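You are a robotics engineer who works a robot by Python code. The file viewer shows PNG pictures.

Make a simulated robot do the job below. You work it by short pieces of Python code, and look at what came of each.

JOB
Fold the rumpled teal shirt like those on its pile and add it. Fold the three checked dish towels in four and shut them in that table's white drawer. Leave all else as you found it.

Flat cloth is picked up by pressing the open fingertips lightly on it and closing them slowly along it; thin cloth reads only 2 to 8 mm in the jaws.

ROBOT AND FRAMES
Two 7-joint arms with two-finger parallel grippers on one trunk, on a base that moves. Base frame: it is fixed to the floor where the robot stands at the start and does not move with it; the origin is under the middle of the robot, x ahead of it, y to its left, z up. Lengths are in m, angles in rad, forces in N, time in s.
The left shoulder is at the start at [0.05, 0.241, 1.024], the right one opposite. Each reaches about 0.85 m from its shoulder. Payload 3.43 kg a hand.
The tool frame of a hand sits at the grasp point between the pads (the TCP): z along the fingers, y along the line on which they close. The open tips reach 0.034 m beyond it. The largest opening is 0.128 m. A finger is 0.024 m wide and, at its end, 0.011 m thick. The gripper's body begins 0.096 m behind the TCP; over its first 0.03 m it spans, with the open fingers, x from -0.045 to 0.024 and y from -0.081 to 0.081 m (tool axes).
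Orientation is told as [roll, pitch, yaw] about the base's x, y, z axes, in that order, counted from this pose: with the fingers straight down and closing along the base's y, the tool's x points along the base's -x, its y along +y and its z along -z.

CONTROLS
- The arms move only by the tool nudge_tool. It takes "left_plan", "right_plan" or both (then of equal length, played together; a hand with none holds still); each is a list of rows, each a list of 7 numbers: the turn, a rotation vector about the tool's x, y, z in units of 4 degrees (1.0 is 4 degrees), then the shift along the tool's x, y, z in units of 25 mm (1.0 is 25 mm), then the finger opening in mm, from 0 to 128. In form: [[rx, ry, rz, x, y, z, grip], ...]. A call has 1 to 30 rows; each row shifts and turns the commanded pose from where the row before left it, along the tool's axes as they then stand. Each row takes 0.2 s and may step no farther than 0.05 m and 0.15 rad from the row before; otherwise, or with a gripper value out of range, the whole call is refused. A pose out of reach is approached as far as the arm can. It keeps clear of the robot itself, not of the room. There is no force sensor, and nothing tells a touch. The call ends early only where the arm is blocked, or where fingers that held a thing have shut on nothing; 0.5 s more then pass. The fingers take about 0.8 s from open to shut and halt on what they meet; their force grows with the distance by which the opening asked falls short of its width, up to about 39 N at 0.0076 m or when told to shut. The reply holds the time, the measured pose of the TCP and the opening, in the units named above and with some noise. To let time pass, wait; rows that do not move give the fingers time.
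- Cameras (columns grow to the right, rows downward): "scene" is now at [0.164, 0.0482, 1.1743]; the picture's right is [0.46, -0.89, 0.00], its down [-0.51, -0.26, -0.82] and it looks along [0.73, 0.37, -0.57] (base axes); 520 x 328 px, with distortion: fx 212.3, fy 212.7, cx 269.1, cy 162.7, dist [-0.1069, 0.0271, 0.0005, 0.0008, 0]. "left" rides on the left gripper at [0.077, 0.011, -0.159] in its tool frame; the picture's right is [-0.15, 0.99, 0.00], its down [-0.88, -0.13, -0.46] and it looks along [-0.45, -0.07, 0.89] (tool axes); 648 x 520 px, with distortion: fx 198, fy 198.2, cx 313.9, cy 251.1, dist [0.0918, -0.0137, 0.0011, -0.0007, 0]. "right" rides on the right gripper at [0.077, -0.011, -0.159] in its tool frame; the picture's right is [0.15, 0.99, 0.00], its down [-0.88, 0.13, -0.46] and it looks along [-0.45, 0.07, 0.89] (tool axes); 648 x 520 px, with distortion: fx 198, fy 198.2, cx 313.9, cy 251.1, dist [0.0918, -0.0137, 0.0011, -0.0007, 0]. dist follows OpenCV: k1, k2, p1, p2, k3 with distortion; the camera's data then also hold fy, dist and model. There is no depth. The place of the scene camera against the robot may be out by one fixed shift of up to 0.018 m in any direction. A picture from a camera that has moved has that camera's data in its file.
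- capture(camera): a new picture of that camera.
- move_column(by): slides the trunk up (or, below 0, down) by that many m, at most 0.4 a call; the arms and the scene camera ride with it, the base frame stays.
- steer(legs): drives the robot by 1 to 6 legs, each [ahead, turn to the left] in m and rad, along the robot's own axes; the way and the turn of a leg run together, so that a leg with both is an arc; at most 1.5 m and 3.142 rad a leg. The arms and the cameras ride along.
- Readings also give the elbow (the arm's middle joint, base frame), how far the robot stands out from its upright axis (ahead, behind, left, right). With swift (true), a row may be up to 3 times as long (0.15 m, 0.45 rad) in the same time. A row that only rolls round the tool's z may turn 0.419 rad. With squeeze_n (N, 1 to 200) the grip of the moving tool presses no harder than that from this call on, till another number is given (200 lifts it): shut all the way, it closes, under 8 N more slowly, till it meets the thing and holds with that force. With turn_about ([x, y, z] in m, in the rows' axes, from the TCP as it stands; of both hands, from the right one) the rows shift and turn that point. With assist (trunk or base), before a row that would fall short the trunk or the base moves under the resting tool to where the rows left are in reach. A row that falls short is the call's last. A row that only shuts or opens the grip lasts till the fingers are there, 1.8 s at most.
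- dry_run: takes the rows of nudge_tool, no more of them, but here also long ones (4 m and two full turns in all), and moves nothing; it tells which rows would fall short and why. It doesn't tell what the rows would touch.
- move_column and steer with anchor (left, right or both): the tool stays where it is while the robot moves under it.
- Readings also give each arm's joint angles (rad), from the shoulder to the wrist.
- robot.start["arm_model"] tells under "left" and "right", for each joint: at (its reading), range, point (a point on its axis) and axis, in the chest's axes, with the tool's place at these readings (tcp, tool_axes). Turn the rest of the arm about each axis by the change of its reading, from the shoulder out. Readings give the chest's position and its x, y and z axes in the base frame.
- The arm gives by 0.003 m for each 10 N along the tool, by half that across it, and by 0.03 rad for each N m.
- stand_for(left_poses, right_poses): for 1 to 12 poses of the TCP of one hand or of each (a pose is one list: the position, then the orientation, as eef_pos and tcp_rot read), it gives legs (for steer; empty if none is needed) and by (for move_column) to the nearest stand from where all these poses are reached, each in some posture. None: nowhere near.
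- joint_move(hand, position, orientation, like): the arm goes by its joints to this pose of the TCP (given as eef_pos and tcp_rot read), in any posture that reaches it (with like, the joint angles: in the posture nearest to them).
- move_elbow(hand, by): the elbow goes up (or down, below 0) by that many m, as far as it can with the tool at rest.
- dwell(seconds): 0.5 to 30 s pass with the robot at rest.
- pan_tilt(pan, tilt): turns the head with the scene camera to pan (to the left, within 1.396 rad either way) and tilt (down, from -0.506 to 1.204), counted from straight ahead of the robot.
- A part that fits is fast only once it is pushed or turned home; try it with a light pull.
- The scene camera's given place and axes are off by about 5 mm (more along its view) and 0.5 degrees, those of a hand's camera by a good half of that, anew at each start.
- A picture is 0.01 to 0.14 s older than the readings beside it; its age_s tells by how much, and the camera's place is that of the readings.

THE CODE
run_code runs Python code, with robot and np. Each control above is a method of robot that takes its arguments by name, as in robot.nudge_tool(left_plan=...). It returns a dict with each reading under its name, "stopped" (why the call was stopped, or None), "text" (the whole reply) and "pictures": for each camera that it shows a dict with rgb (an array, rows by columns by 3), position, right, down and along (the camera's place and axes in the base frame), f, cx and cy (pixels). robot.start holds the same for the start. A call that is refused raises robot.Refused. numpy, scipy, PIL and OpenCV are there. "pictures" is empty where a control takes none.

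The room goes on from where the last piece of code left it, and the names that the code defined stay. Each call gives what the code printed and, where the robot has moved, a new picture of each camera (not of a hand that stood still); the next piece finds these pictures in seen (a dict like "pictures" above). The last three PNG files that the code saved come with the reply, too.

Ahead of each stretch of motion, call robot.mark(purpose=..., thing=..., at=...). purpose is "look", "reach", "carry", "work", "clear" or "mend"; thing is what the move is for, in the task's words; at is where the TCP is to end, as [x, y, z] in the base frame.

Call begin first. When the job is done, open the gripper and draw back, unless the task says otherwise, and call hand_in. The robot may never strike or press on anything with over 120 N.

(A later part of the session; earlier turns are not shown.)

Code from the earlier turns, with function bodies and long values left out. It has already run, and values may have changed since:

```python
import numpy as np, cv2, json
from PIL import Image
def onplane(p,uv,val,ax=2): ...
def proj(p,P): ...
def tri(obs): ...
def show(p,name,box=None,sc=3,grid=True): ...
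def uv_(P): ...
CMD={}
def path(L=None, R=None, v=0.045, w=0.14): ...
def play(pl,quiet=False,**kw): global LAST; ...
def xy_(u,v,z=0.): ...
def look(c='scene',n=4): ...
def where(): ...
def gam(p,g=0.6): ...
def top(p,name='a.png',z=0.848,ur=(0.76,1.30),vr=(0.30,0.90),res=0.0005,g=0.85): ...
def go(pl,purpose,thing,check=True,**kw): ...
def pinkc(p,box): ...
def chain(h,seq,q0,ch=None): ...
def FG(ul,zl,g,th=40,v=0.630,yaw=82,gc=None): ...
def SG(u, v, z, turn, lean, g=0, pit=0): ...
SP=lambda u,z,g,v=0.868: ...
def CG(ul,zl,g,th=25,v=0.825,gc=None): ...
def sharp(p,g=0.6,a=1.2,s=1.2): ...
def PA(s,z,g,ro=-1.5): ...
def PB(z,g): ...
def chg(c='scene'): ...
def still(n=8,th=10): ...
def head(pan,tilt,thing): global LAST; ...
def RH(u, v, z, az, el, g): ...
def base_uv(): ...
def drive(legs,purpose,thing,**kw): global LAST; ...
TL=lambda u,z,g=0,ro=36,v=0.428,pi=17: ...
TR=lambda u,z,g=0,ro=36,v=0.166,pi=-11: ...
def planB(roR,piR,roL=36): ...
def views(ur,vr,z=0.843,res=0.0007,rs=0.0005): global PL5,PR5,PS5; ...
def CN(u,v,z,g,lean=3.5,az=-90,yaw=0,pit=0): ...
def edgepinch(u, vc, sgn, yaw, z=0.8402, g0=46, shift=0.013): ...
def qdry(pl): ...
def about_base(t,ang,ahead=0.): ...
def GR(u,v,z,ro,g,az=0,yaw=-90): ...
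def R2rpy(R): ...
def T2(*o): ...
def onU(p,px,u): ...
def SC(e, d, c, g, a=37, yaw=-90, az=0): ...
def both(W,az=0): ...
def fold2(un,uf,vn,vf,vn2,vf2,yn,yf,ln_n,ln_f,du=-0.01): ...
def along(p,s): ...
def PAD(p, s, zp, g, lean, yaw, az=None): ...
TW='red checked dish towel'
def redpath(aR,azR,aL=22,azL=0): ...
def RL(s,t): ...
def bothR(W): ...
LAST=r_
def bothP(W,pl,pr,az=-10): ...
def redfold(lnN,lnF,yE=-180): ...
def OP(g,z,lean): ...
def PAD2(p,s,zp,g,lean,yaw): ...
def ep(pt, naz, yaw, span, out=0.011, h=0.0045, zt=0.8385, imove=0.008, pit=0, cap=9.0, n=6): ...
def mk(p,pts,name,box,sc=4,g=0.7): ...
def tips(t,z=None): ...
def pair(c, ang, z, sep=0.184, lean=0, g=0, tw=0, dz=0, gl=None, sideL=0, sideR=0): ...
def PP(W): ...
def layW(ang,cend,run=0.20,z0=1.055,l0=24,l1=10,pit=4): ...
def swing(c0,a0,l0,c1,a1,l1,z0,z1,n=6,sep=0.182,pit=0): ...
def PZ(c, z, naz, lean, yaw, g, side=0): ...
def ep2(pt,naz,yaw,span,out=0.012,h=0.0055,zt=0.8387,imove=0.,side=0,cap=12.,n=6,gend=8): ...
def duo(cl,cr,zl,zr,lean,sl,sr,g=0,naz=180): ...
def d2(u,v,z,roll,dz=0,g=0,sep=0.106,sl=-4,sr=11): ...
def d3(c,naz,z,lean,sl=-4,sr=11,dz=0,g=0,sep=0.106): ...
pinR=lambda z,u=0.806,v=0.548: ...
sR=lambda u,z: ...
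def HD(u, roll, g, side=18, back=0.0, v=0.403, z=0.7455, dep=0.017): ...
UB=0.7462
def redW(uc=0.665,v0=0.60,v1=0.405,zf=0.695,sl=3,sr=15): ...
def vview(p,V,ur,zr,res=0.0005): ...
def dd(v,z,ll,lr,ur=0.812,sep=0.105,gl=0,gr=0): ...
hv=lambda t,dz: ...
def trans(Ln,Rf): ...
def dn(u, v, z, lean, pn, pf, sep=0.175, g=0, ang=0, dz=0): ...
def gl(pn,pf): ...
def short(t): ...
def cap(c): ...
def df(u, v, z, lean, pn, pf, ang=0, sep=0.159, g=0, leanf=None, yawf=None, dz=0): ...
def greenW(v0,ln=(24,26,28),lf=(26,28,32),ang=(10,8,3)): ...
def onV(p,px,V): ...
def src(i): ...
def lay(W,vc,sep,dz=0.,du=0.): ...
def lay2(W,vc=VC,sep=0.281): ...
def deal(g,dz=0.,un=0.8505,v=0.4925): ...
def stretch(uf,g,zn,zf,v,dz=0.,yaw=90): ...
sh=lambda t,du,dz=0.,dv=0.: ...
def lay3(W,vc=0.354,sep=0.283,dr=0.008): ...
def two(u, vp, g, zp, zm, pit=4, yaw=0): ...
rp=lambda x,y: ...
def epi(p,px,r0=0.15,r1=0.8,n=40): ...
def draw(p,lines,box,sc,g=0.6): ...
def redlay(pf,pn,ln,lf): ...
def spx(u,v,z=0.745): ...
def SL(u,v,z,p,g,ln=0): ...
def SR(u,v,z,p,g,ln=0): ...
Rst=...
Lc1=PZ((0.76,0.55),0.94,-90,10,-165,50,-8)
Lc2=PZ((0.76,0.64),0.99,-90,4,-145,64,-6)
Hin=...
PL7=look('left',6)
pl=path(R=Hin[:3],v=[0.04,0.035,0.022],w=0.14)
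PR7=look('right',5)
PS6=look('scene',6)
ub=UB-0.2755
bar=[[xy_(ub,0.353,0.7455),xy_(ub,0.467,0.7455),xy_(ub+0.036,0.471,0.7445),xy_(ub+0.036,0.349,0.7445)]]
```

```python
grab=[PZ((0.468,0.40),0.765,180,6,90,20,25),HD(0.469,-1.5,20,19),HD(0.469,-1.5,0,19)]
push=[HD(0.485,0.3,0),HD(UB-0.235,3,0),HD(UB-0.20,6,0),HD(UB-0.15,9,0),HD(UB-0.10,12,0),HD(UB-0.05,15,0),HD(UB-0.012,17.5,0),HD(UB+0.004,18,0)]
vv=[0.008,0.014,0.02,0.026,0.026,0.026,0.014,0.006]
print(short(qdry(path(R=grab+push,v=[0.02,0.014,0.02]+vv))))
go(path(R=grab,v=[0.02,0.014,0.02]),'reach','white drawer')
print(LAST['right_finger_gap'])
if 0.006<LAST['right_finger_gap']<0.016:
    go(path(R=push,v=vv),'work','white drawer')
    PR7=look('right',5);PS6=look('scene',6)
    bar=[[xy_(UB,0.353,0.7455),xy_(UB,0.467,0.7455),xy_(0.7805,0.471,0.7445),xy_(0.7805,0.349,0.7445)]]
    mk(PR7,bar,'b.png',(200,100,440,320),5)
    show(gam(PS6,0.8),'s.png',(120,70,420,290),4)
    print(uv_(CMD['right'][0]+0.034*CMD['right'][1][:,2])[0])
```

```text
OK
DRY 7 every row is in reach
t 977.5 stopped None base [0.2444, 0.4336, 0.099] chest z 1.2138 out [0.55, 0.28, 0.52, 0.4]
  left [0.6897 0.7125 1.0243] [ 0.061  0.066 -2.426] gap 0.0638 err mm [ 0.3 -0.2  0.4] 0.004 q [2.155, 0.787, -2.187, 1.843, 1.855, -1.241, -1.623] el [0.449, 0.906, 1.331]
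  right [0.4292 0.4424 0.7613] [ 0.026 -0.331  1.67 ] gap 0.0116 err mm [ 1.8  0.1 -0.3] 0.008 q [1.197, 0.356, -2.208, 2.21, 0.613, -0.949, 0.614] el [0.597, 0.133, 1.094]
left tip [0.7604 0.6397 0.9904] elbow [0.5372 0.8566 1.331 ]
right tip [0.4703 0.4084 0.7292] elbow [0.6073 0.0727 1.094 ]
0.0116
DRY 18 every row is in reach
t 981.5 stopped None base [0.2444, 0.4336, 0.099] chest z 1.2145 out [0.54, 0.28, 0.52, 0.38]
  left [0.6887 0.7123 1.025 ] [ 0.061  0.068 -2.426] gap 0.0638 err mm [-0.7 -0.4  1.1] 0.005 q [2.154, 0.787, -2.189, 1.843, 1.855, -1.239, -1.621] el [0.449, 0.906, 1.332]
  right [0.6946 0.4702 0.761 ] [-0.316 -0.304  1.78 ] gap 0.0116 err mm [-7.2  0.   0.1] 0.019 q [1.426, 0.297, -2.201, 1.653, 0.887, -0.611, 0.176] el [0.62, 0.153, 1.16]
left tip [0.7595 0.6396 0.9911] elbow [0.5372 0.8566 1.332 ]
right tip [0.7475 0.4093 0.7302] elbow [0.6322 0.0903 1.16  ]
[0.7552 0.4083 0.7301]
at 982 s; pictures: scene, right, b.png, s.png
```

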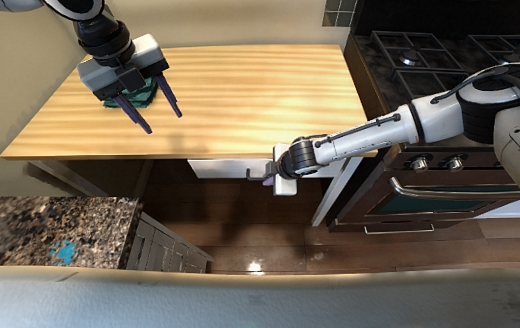

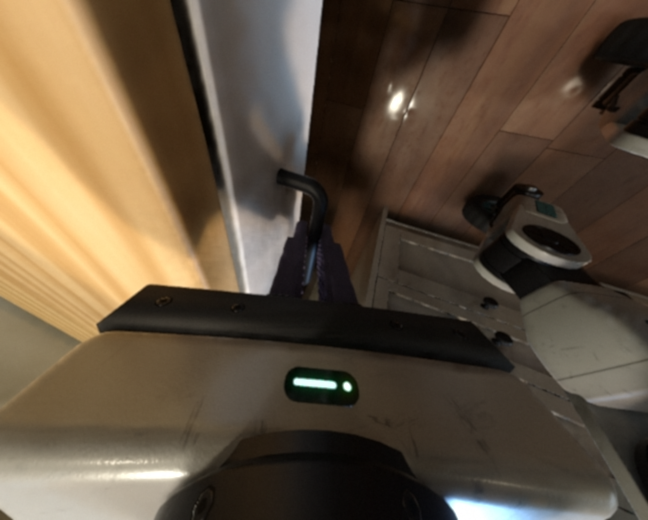

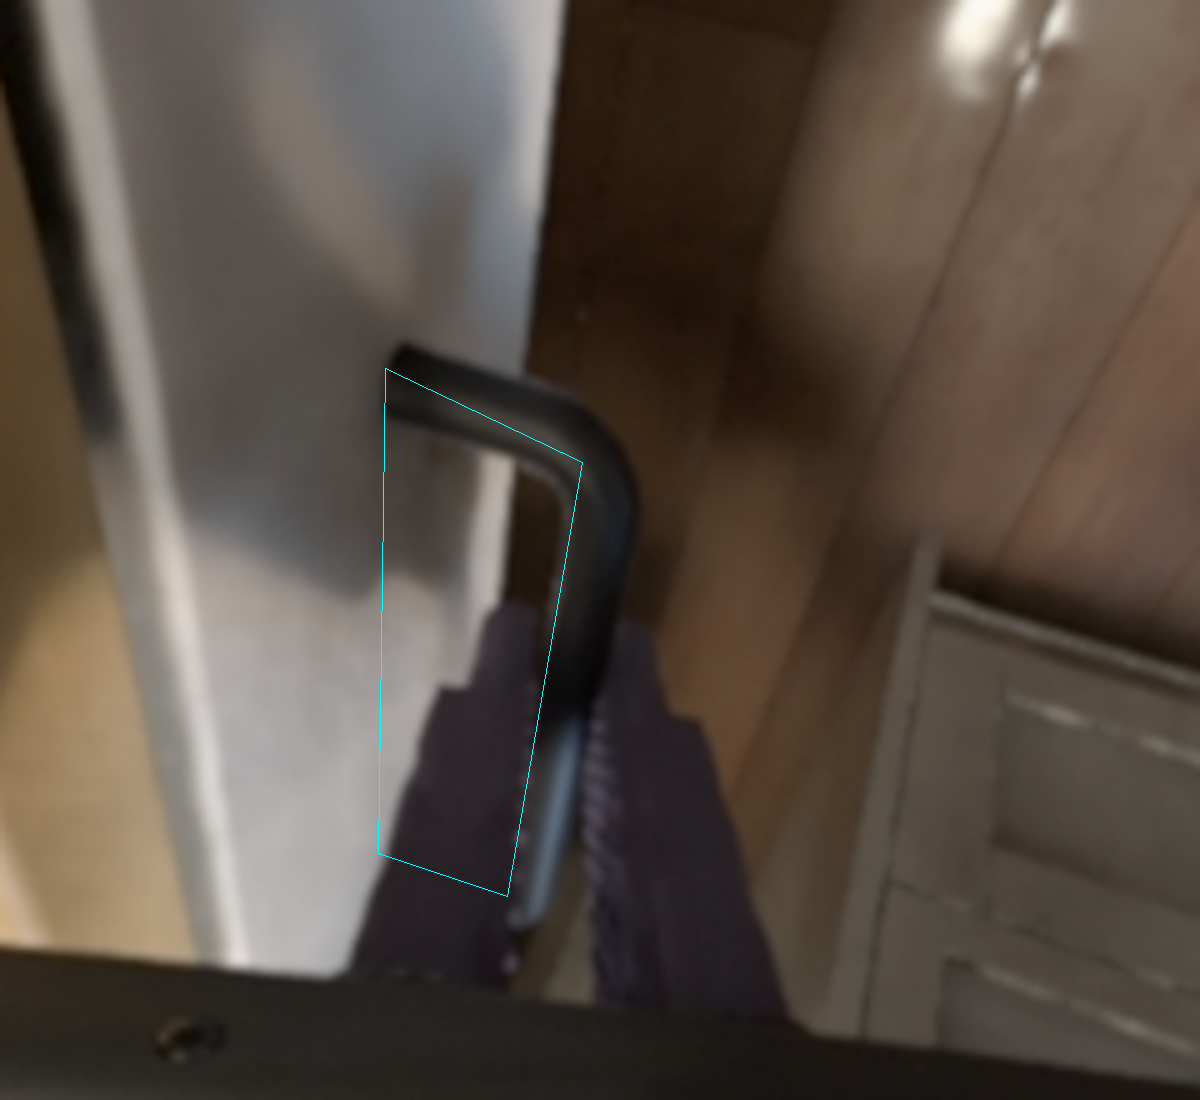

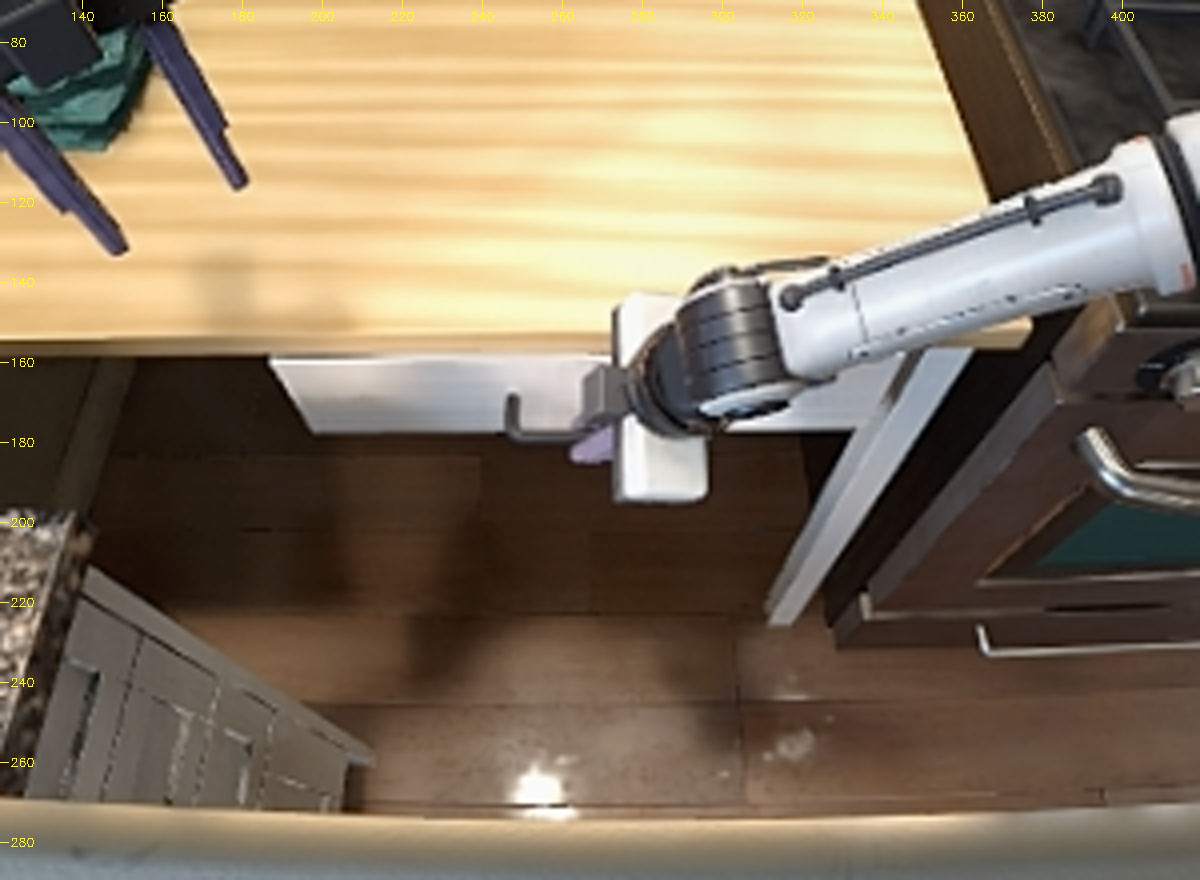

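```python
go(path(R=[HD(UB+0.011,18,0)],v=0.004),'work','white drawer')
print(uv_(CMD['right'][0]+0.034*CMD['right'][1][:,2])[0])
PR7=look('right',5)
mk(PR7,bar,'b.png',(200,100,440,320),5);
```

```text
DRY 2 every row is in reach
t 982.2 stopped None base [0.2443, 0.4335, 0.099] chest z 1.2146 out [0.54, 0.28, 0.52, 0.38]
  left [0.6883 0.7122 1.0252] [ 0.061  0.068 -2.426] gap 0.0638 err mm [-1.1 -0.5  1.3] 0.005 q [2.154, 0.787, -2.189, 1.843, 1.855, -1.239, -1.621] el [0.449, 0.906, 1.332]
  right [0.6986 0.4706 0.761 ] [-0.316 -0.304  1.78 ] gap 0.0116 err mm [-10.1  -0.3   0.1] 0.019 q [1.429, 0.291, -2.204, 1.637, 0.909, -0.6, 0.157] el [0.62, 0.155, 1.16]
left tip [0.759  0.6396 0.9913] elbow [0.5372 0.8566 1.332 ]
right tip [0.7515 0.4093 0.7302] elbow [0.6324 0.0923 1.16  ]
[0.7622 0.4083 0.7301]
at 982 s; pictures: scene, right, b.png
```

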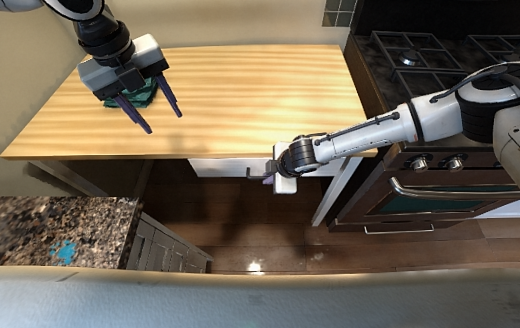

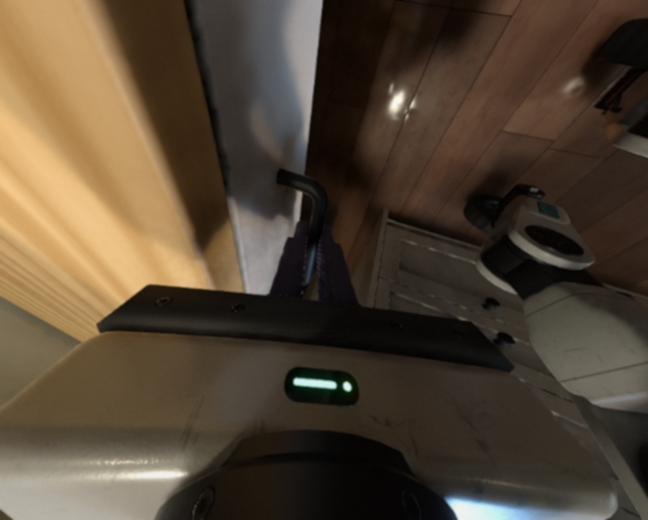

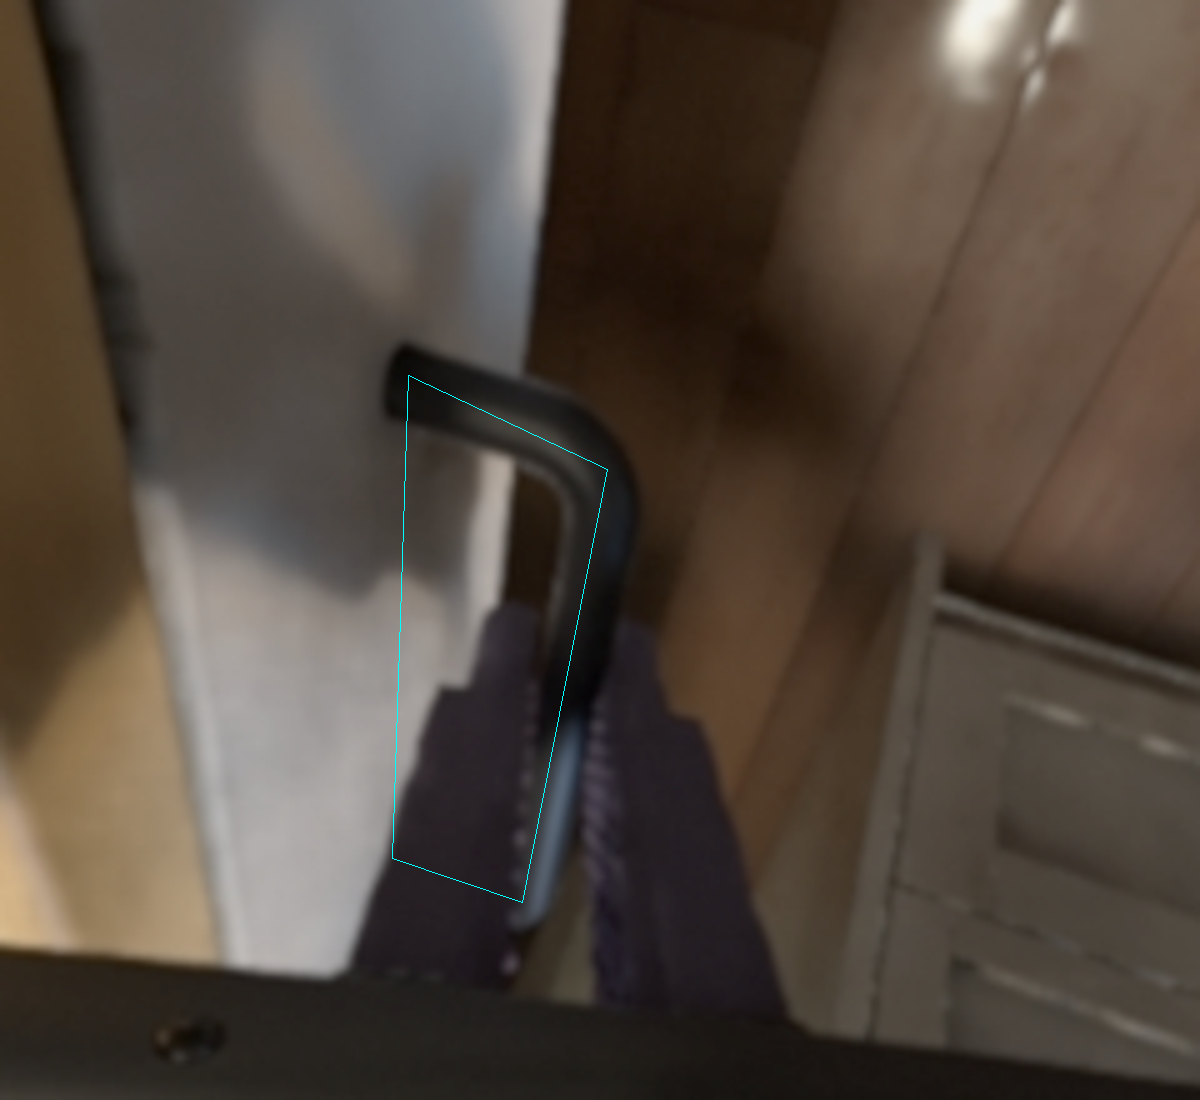

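```python
outW=[HD(UB+0.0025,18,24),HD(UB+0.001,18,24),HD(UB,18,26,18,back=0.055),HD(UB-0.02,14,40,16,back=0.15,v=0.385),PZ((0.62,0.27),0.95,180,-6,70,64,10)]
pl=path(R=outW,v=[0.012,0.02,0.025,0.04,0.04])
go(pl,'clear','white drawer')
PS6=look('scene',8);PR7=look('right',5);PL7=look('left',6)
show(gam(PS6,0.8),'s.png',sc=3,grid=False)
show(gam(PL7,0.6),'l.png',sc=2,grid=False)
mk(PR7,bar,'b.png',(150,60,450,320),4);
```

```text
DRY 12 every row is in reach
t 985.1 stopped None base [0.2444, 0.4336, 0.099] chest z 1.2149 out [0.55, 0.28, 0.52, 0.53]
  left [0.6896 0.7127 1.0242] [ 0.061  0.066 -2.424] gap 0.0638 err mm [ 0.2 -0.   0.3] 0.004 q [2.154, 0.787, -2.189, 1.843, 1.855, -1.239, -1.621] el [0.449, 0.906, 1.332]
  right [0.5847 0.3243 0.9837] [-0.096 -0.211  1.337] gap 0.0641 err mm [-0.3 -0.2  0.6] 0.006 q [2.093, 0.843, -2.128, 2.44, 1.517, -1.042, 0.323] el [0.533, -0.001, 1.315]
left tip [0.7603 0.6399 0.9903] elbow [0.5372 0.8566 1.332 ]
right tip [0.6196 0.2699 0.9506] elbow [ 0.5302 -0.0542  1.315 ]
at 985 s; pictures: scene, right, s.png, l.png, b.png
```

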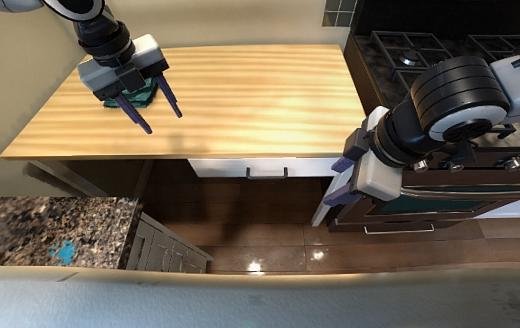

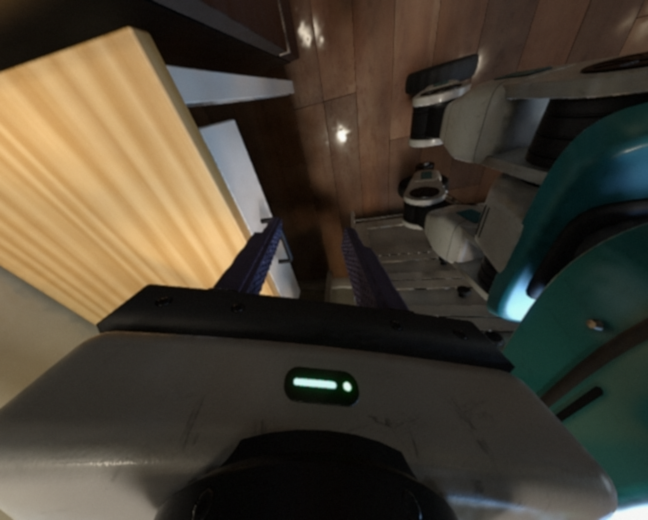

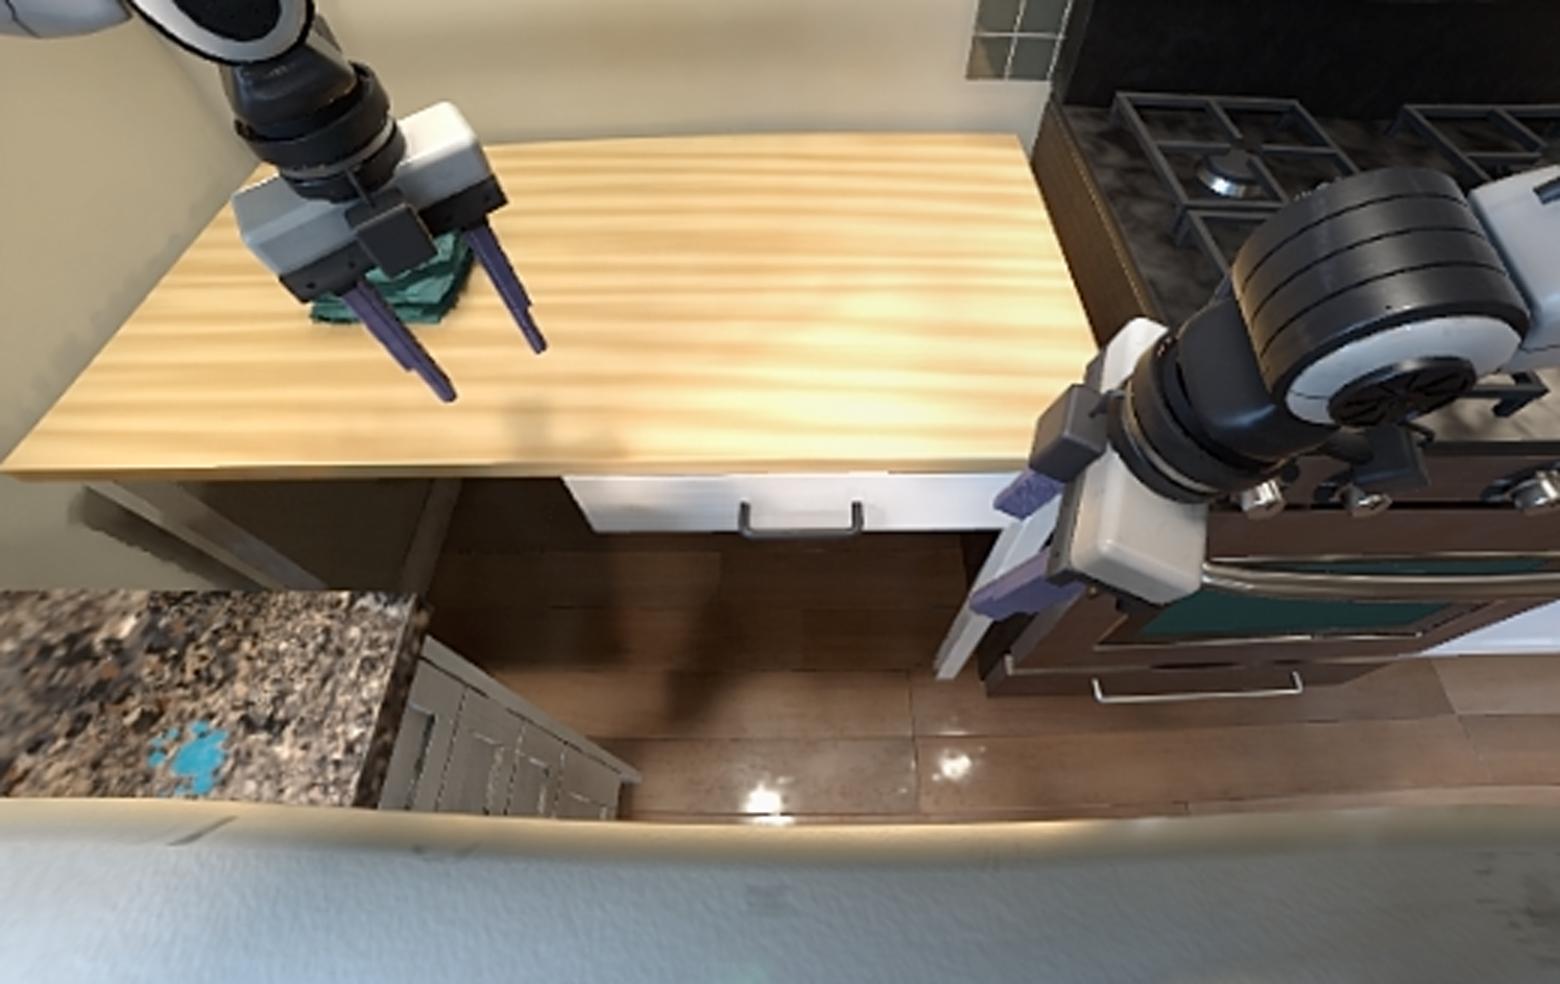

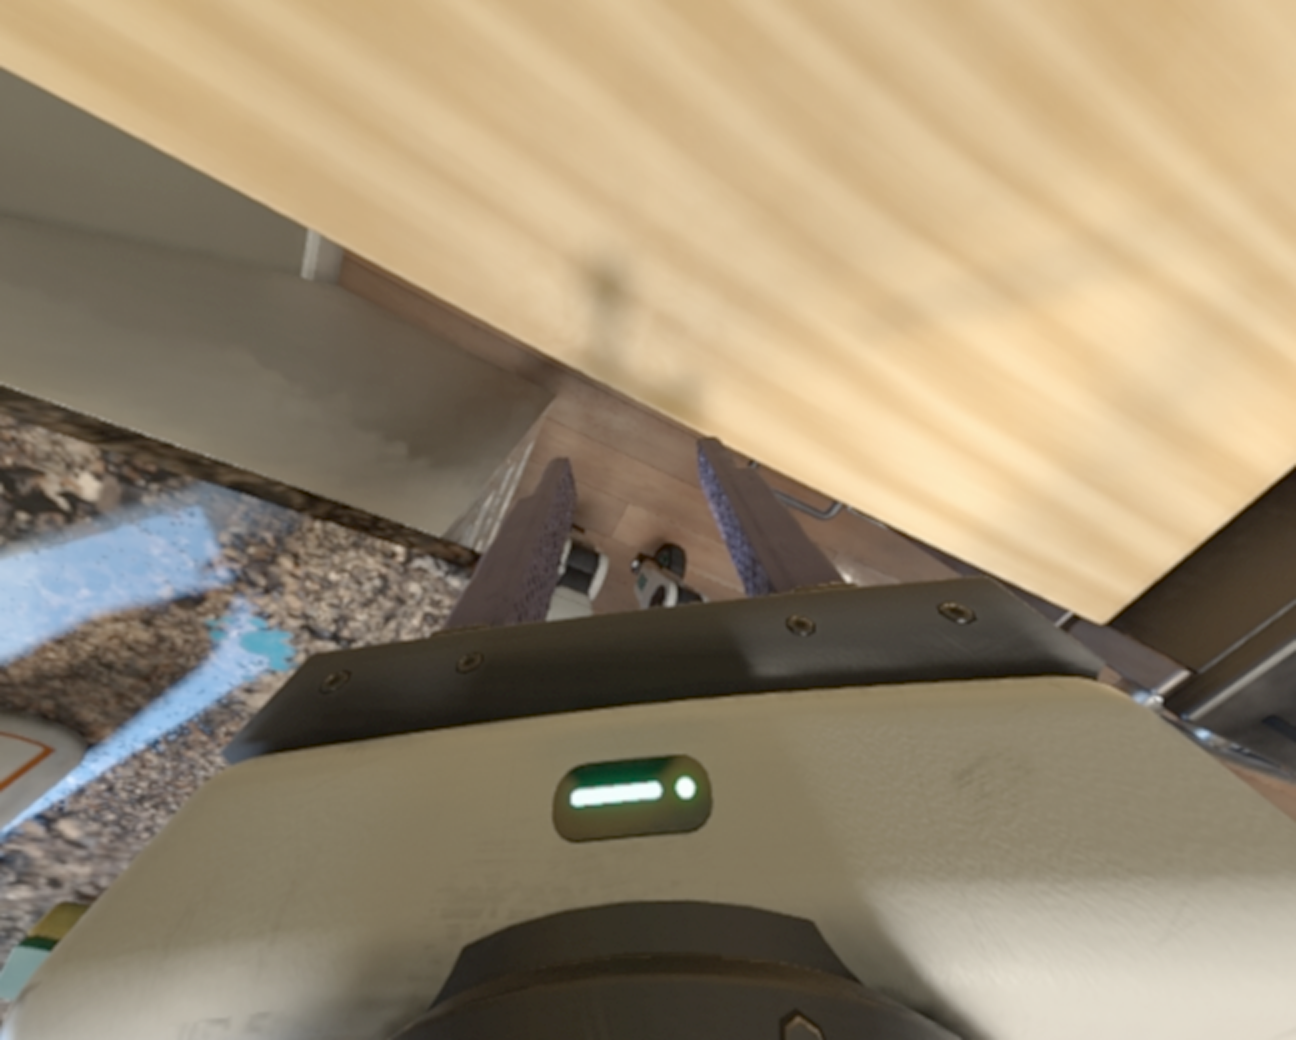

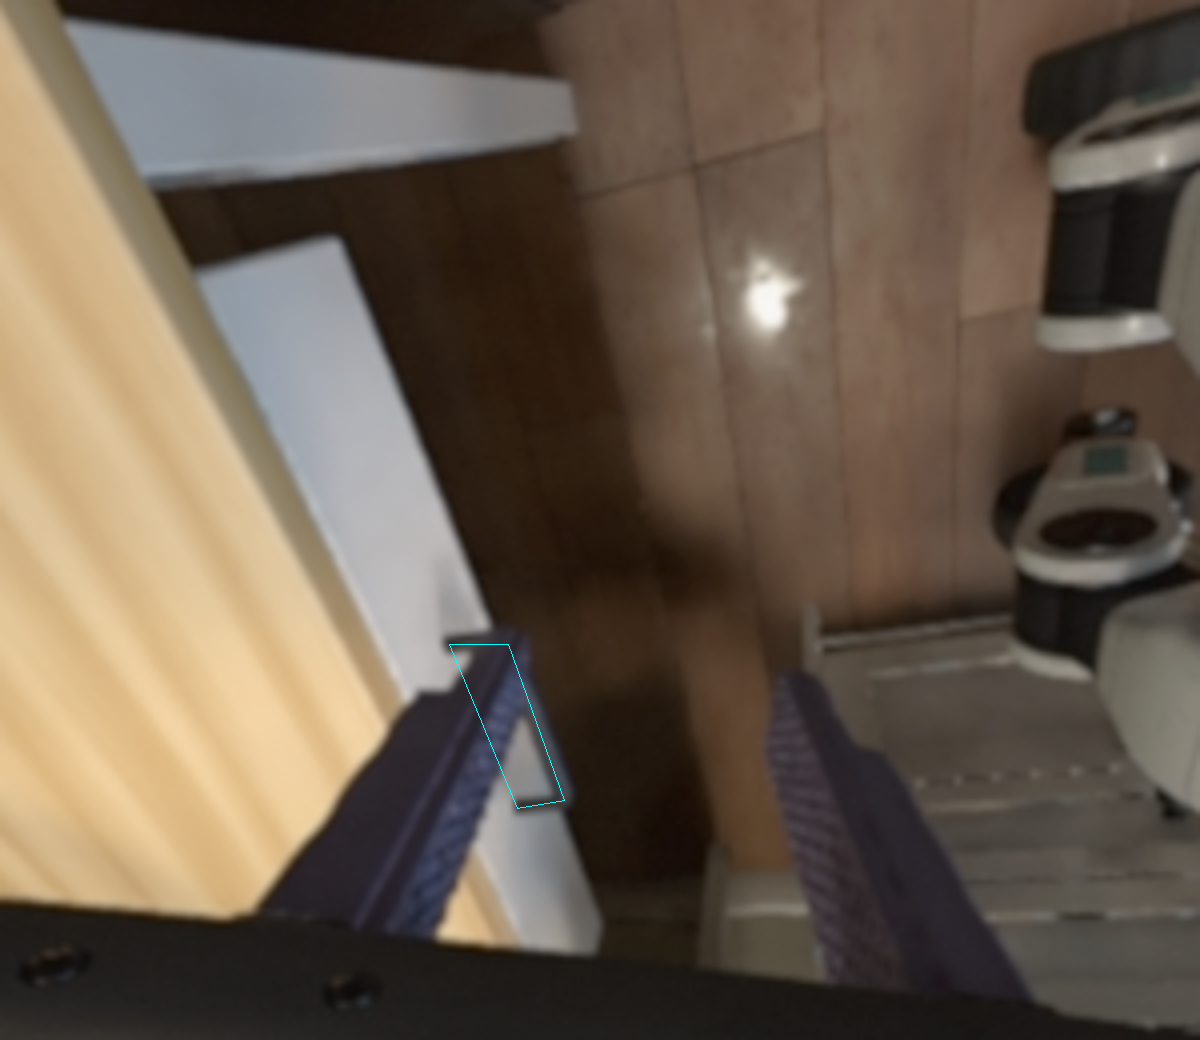

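```python
sp=onplane(PS6,(65,253),0.895);print('spot',uv_(sp)[0].round(3))
print('bottle foot now',[uv_(onplane(PL7,px,0.897))[0].round(3).tolist() for px in ((42,372),(30,390),(10,360))])
cands_=[]
def chk(nm,p):
    try:
        if isinstance(p,dict) and 'rgb' in p and 'position' in p:
            H,Wd=p['rgb'].shape[:2]
            res=[]
            for X in (sp,xy_(0.36,1.0,0.95)):
                d=np.array(X)-np.array(p['position'])
                if d@np.array(p['along'])<=0.05: res.append(None);continue
                q=np.array(proj(p,X)).ravel()[:2]
                res.append(q.round(0).tolist() if (0<=q[0]<Wd and 0<=q[1]<H) else None)
            if any(res): cands_.append((nm,p,res));print(nm,Wd,res)
    except Exception as e: pass
for c_,p_ in robot.start['pictures'].items(): chk('start_'+c_,p_)
for k_,v_ in list(globals().items()):
    if k_ not in ('p_','v_'): chk(k_,v_)
```

```text
spot [0.483 0.832 0.895]
bottle foot now [[0.322, 0.926, 0.897], [0.272, 0.939, 0.897], [0.337, 0.967, 0.897]]
start_scene 520 [[77.0, 130.0], None]
S2 520 [[104.0, 295.0], [34.0, 286.0]]
S3 520 [[53.0, 322.0], None]
cS3 520 [[60.0, 310.0], None]
R8 648 [[92.0, 159.0], [69.0, 101.0]]
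R9 648 [[248.0, 148.0], [258.0, 107.0]]
R10 648 [[136.0, 148.0], [85.0, 69.0]]
R11 648 [[304.0, 398.0], [273.0, 464.0]]
R13 648 [[151.0, 122.0], [89.0, 31.0]]
L15 648 [[10.0, 400.0], None]
PS5 520 [[49.0, 287.0], None]
PRb 648 [[98.0, 292.0], [110.0, 259.0]]
Pprev 648 [[150.0, 220.0], [145.0, 192.0]]
PS6 520 [[65.0, 253.0], None]
PR7 648 [[411.0, 395.0], [465.0, 452.0]]
PS 520 [[63.0, 254.0], None]
PS7 520 [[63.0, 254.0], None]
PL7 648 [[129.0, 315.0], None]
at 985 s; pictures: none, as the robot has not moved
```

```python
dd_={n:(p,r) for n,p,r in cands_}
def crop(p,c,r=70,sc=4):
    im=Image.fromarray(gam(p,0.6)['rgb']).crop((int(c[0]-r),int(c[1]-r),int(c[0]+r),int(c[1]+r))).resize((2*r*sc,2*r*sc),Image.BICUBIC)
    return np.array(im)
row1=[crop(dd_[n][0],dd_[n][1][0]) for n in ('S2','R9','R10')]
row2=[crop(dd_[n][0],dd_[n][1][0]) for n in ('R8','R13','PRb')]
Image.fromarray(np.vstack([np.hstack(row1),np.hstack(row2)])).save('a.png')
Image.fromarray(np.hstack([top(p,None,0.897,(0.15,0.65),(0.68,1.18),0.001,0.6) for p in (dd_['R9'][0],dd_['R13'][0],PL7)])).save('b.png')
```

```text
at 985 s; pictures: a.png, b.png
```

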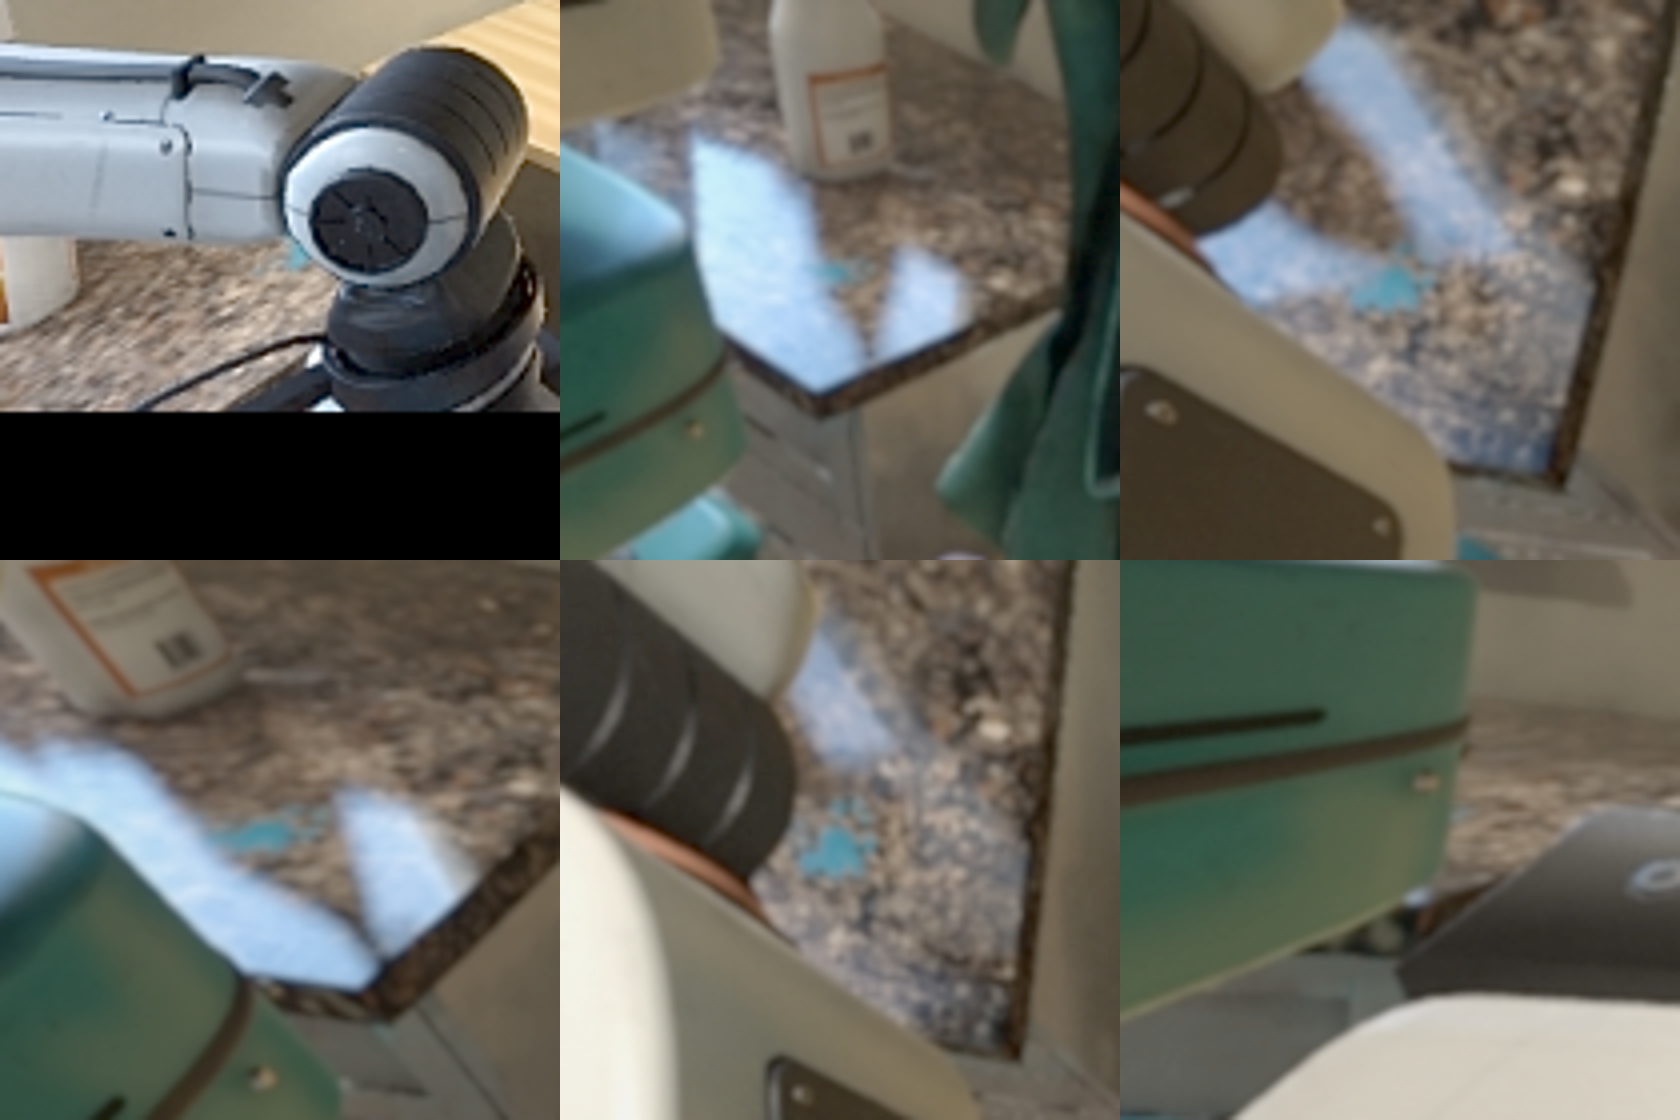

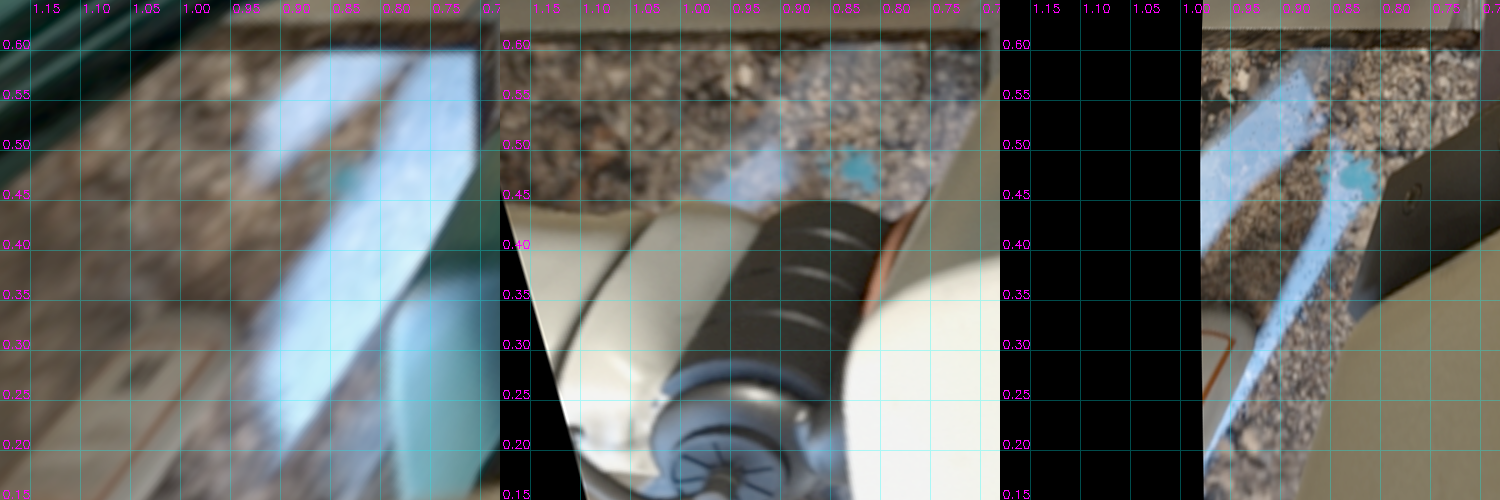

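```python
R8_,R9_=dd_['R8'][0],dd_['R9'][0]
X,e=tri([(R8_,(55.3,122.3)),(R9_,(244.5,119.5))]);print(uv_(X)[0].round(3),e)
print('expected px now',np.array(proj(PL7,X)).ravel()[:2].round(1),' seen (26.5,374)')
for nm,p,px in (('R8',R8_,(55.3,122.3)),('R9',R9_,(244.5,119.5)),('now',PL7,(26.3,373.8))):
    print(nm,[uv_(onplane(p,px,z))[0].round(3).tolist() for z in (0.905,0.915,0.925)],uv_(np.array(p['position']))[0].round(2))
show(gam(PL7,0.6),'l.png',(0,300,160,460),5)
```

```text
[0.33  0.95  0.908] [array([0.1, 0.1]), array([-0. , -0.1])]
expected px now [ 14.1 371.7]  seen (26.5,374)
R8 [[0.324, 0.956, 0.905], [0.344, 0.939, 0.915], [0.364, 0.922, 0.925]] [1.05 0.33 1.27]
R9 [[0.325, 0.954, 0.905], [0.345, 0.939, 0.915], [0.366, 0.923, 0.925]] [1.09 0.37 1.27]
now [[0.325, 0.938, 0.905], [0.342, 0.929, 0.915], [0.36, 0.92, 0.925]] [0.81 0.68 1.18]
at 985 s; pictures: l.png
```

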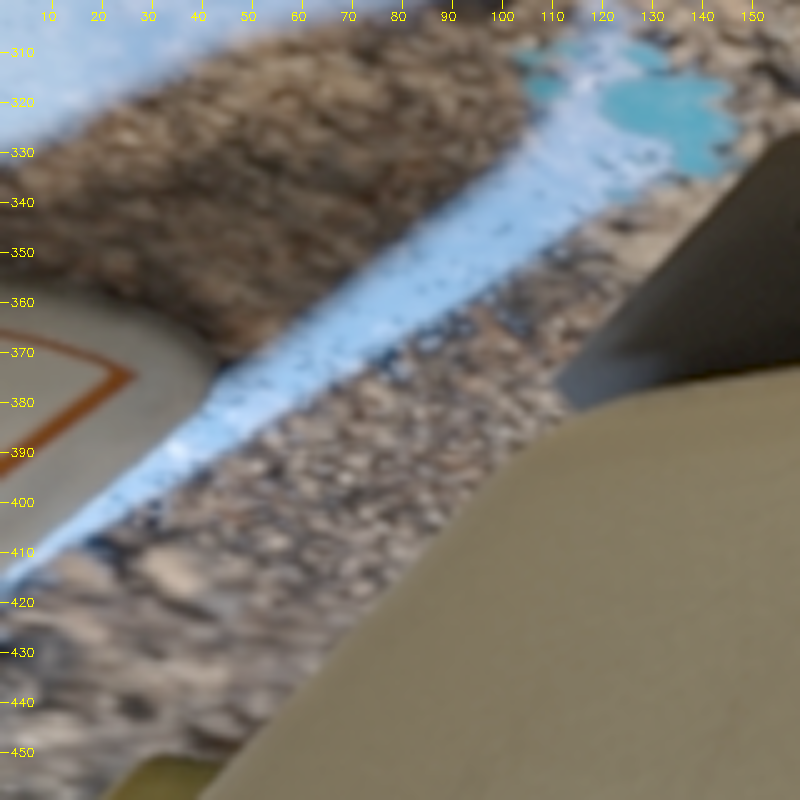

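Request:
hand_in()

```text
Handed in.
```

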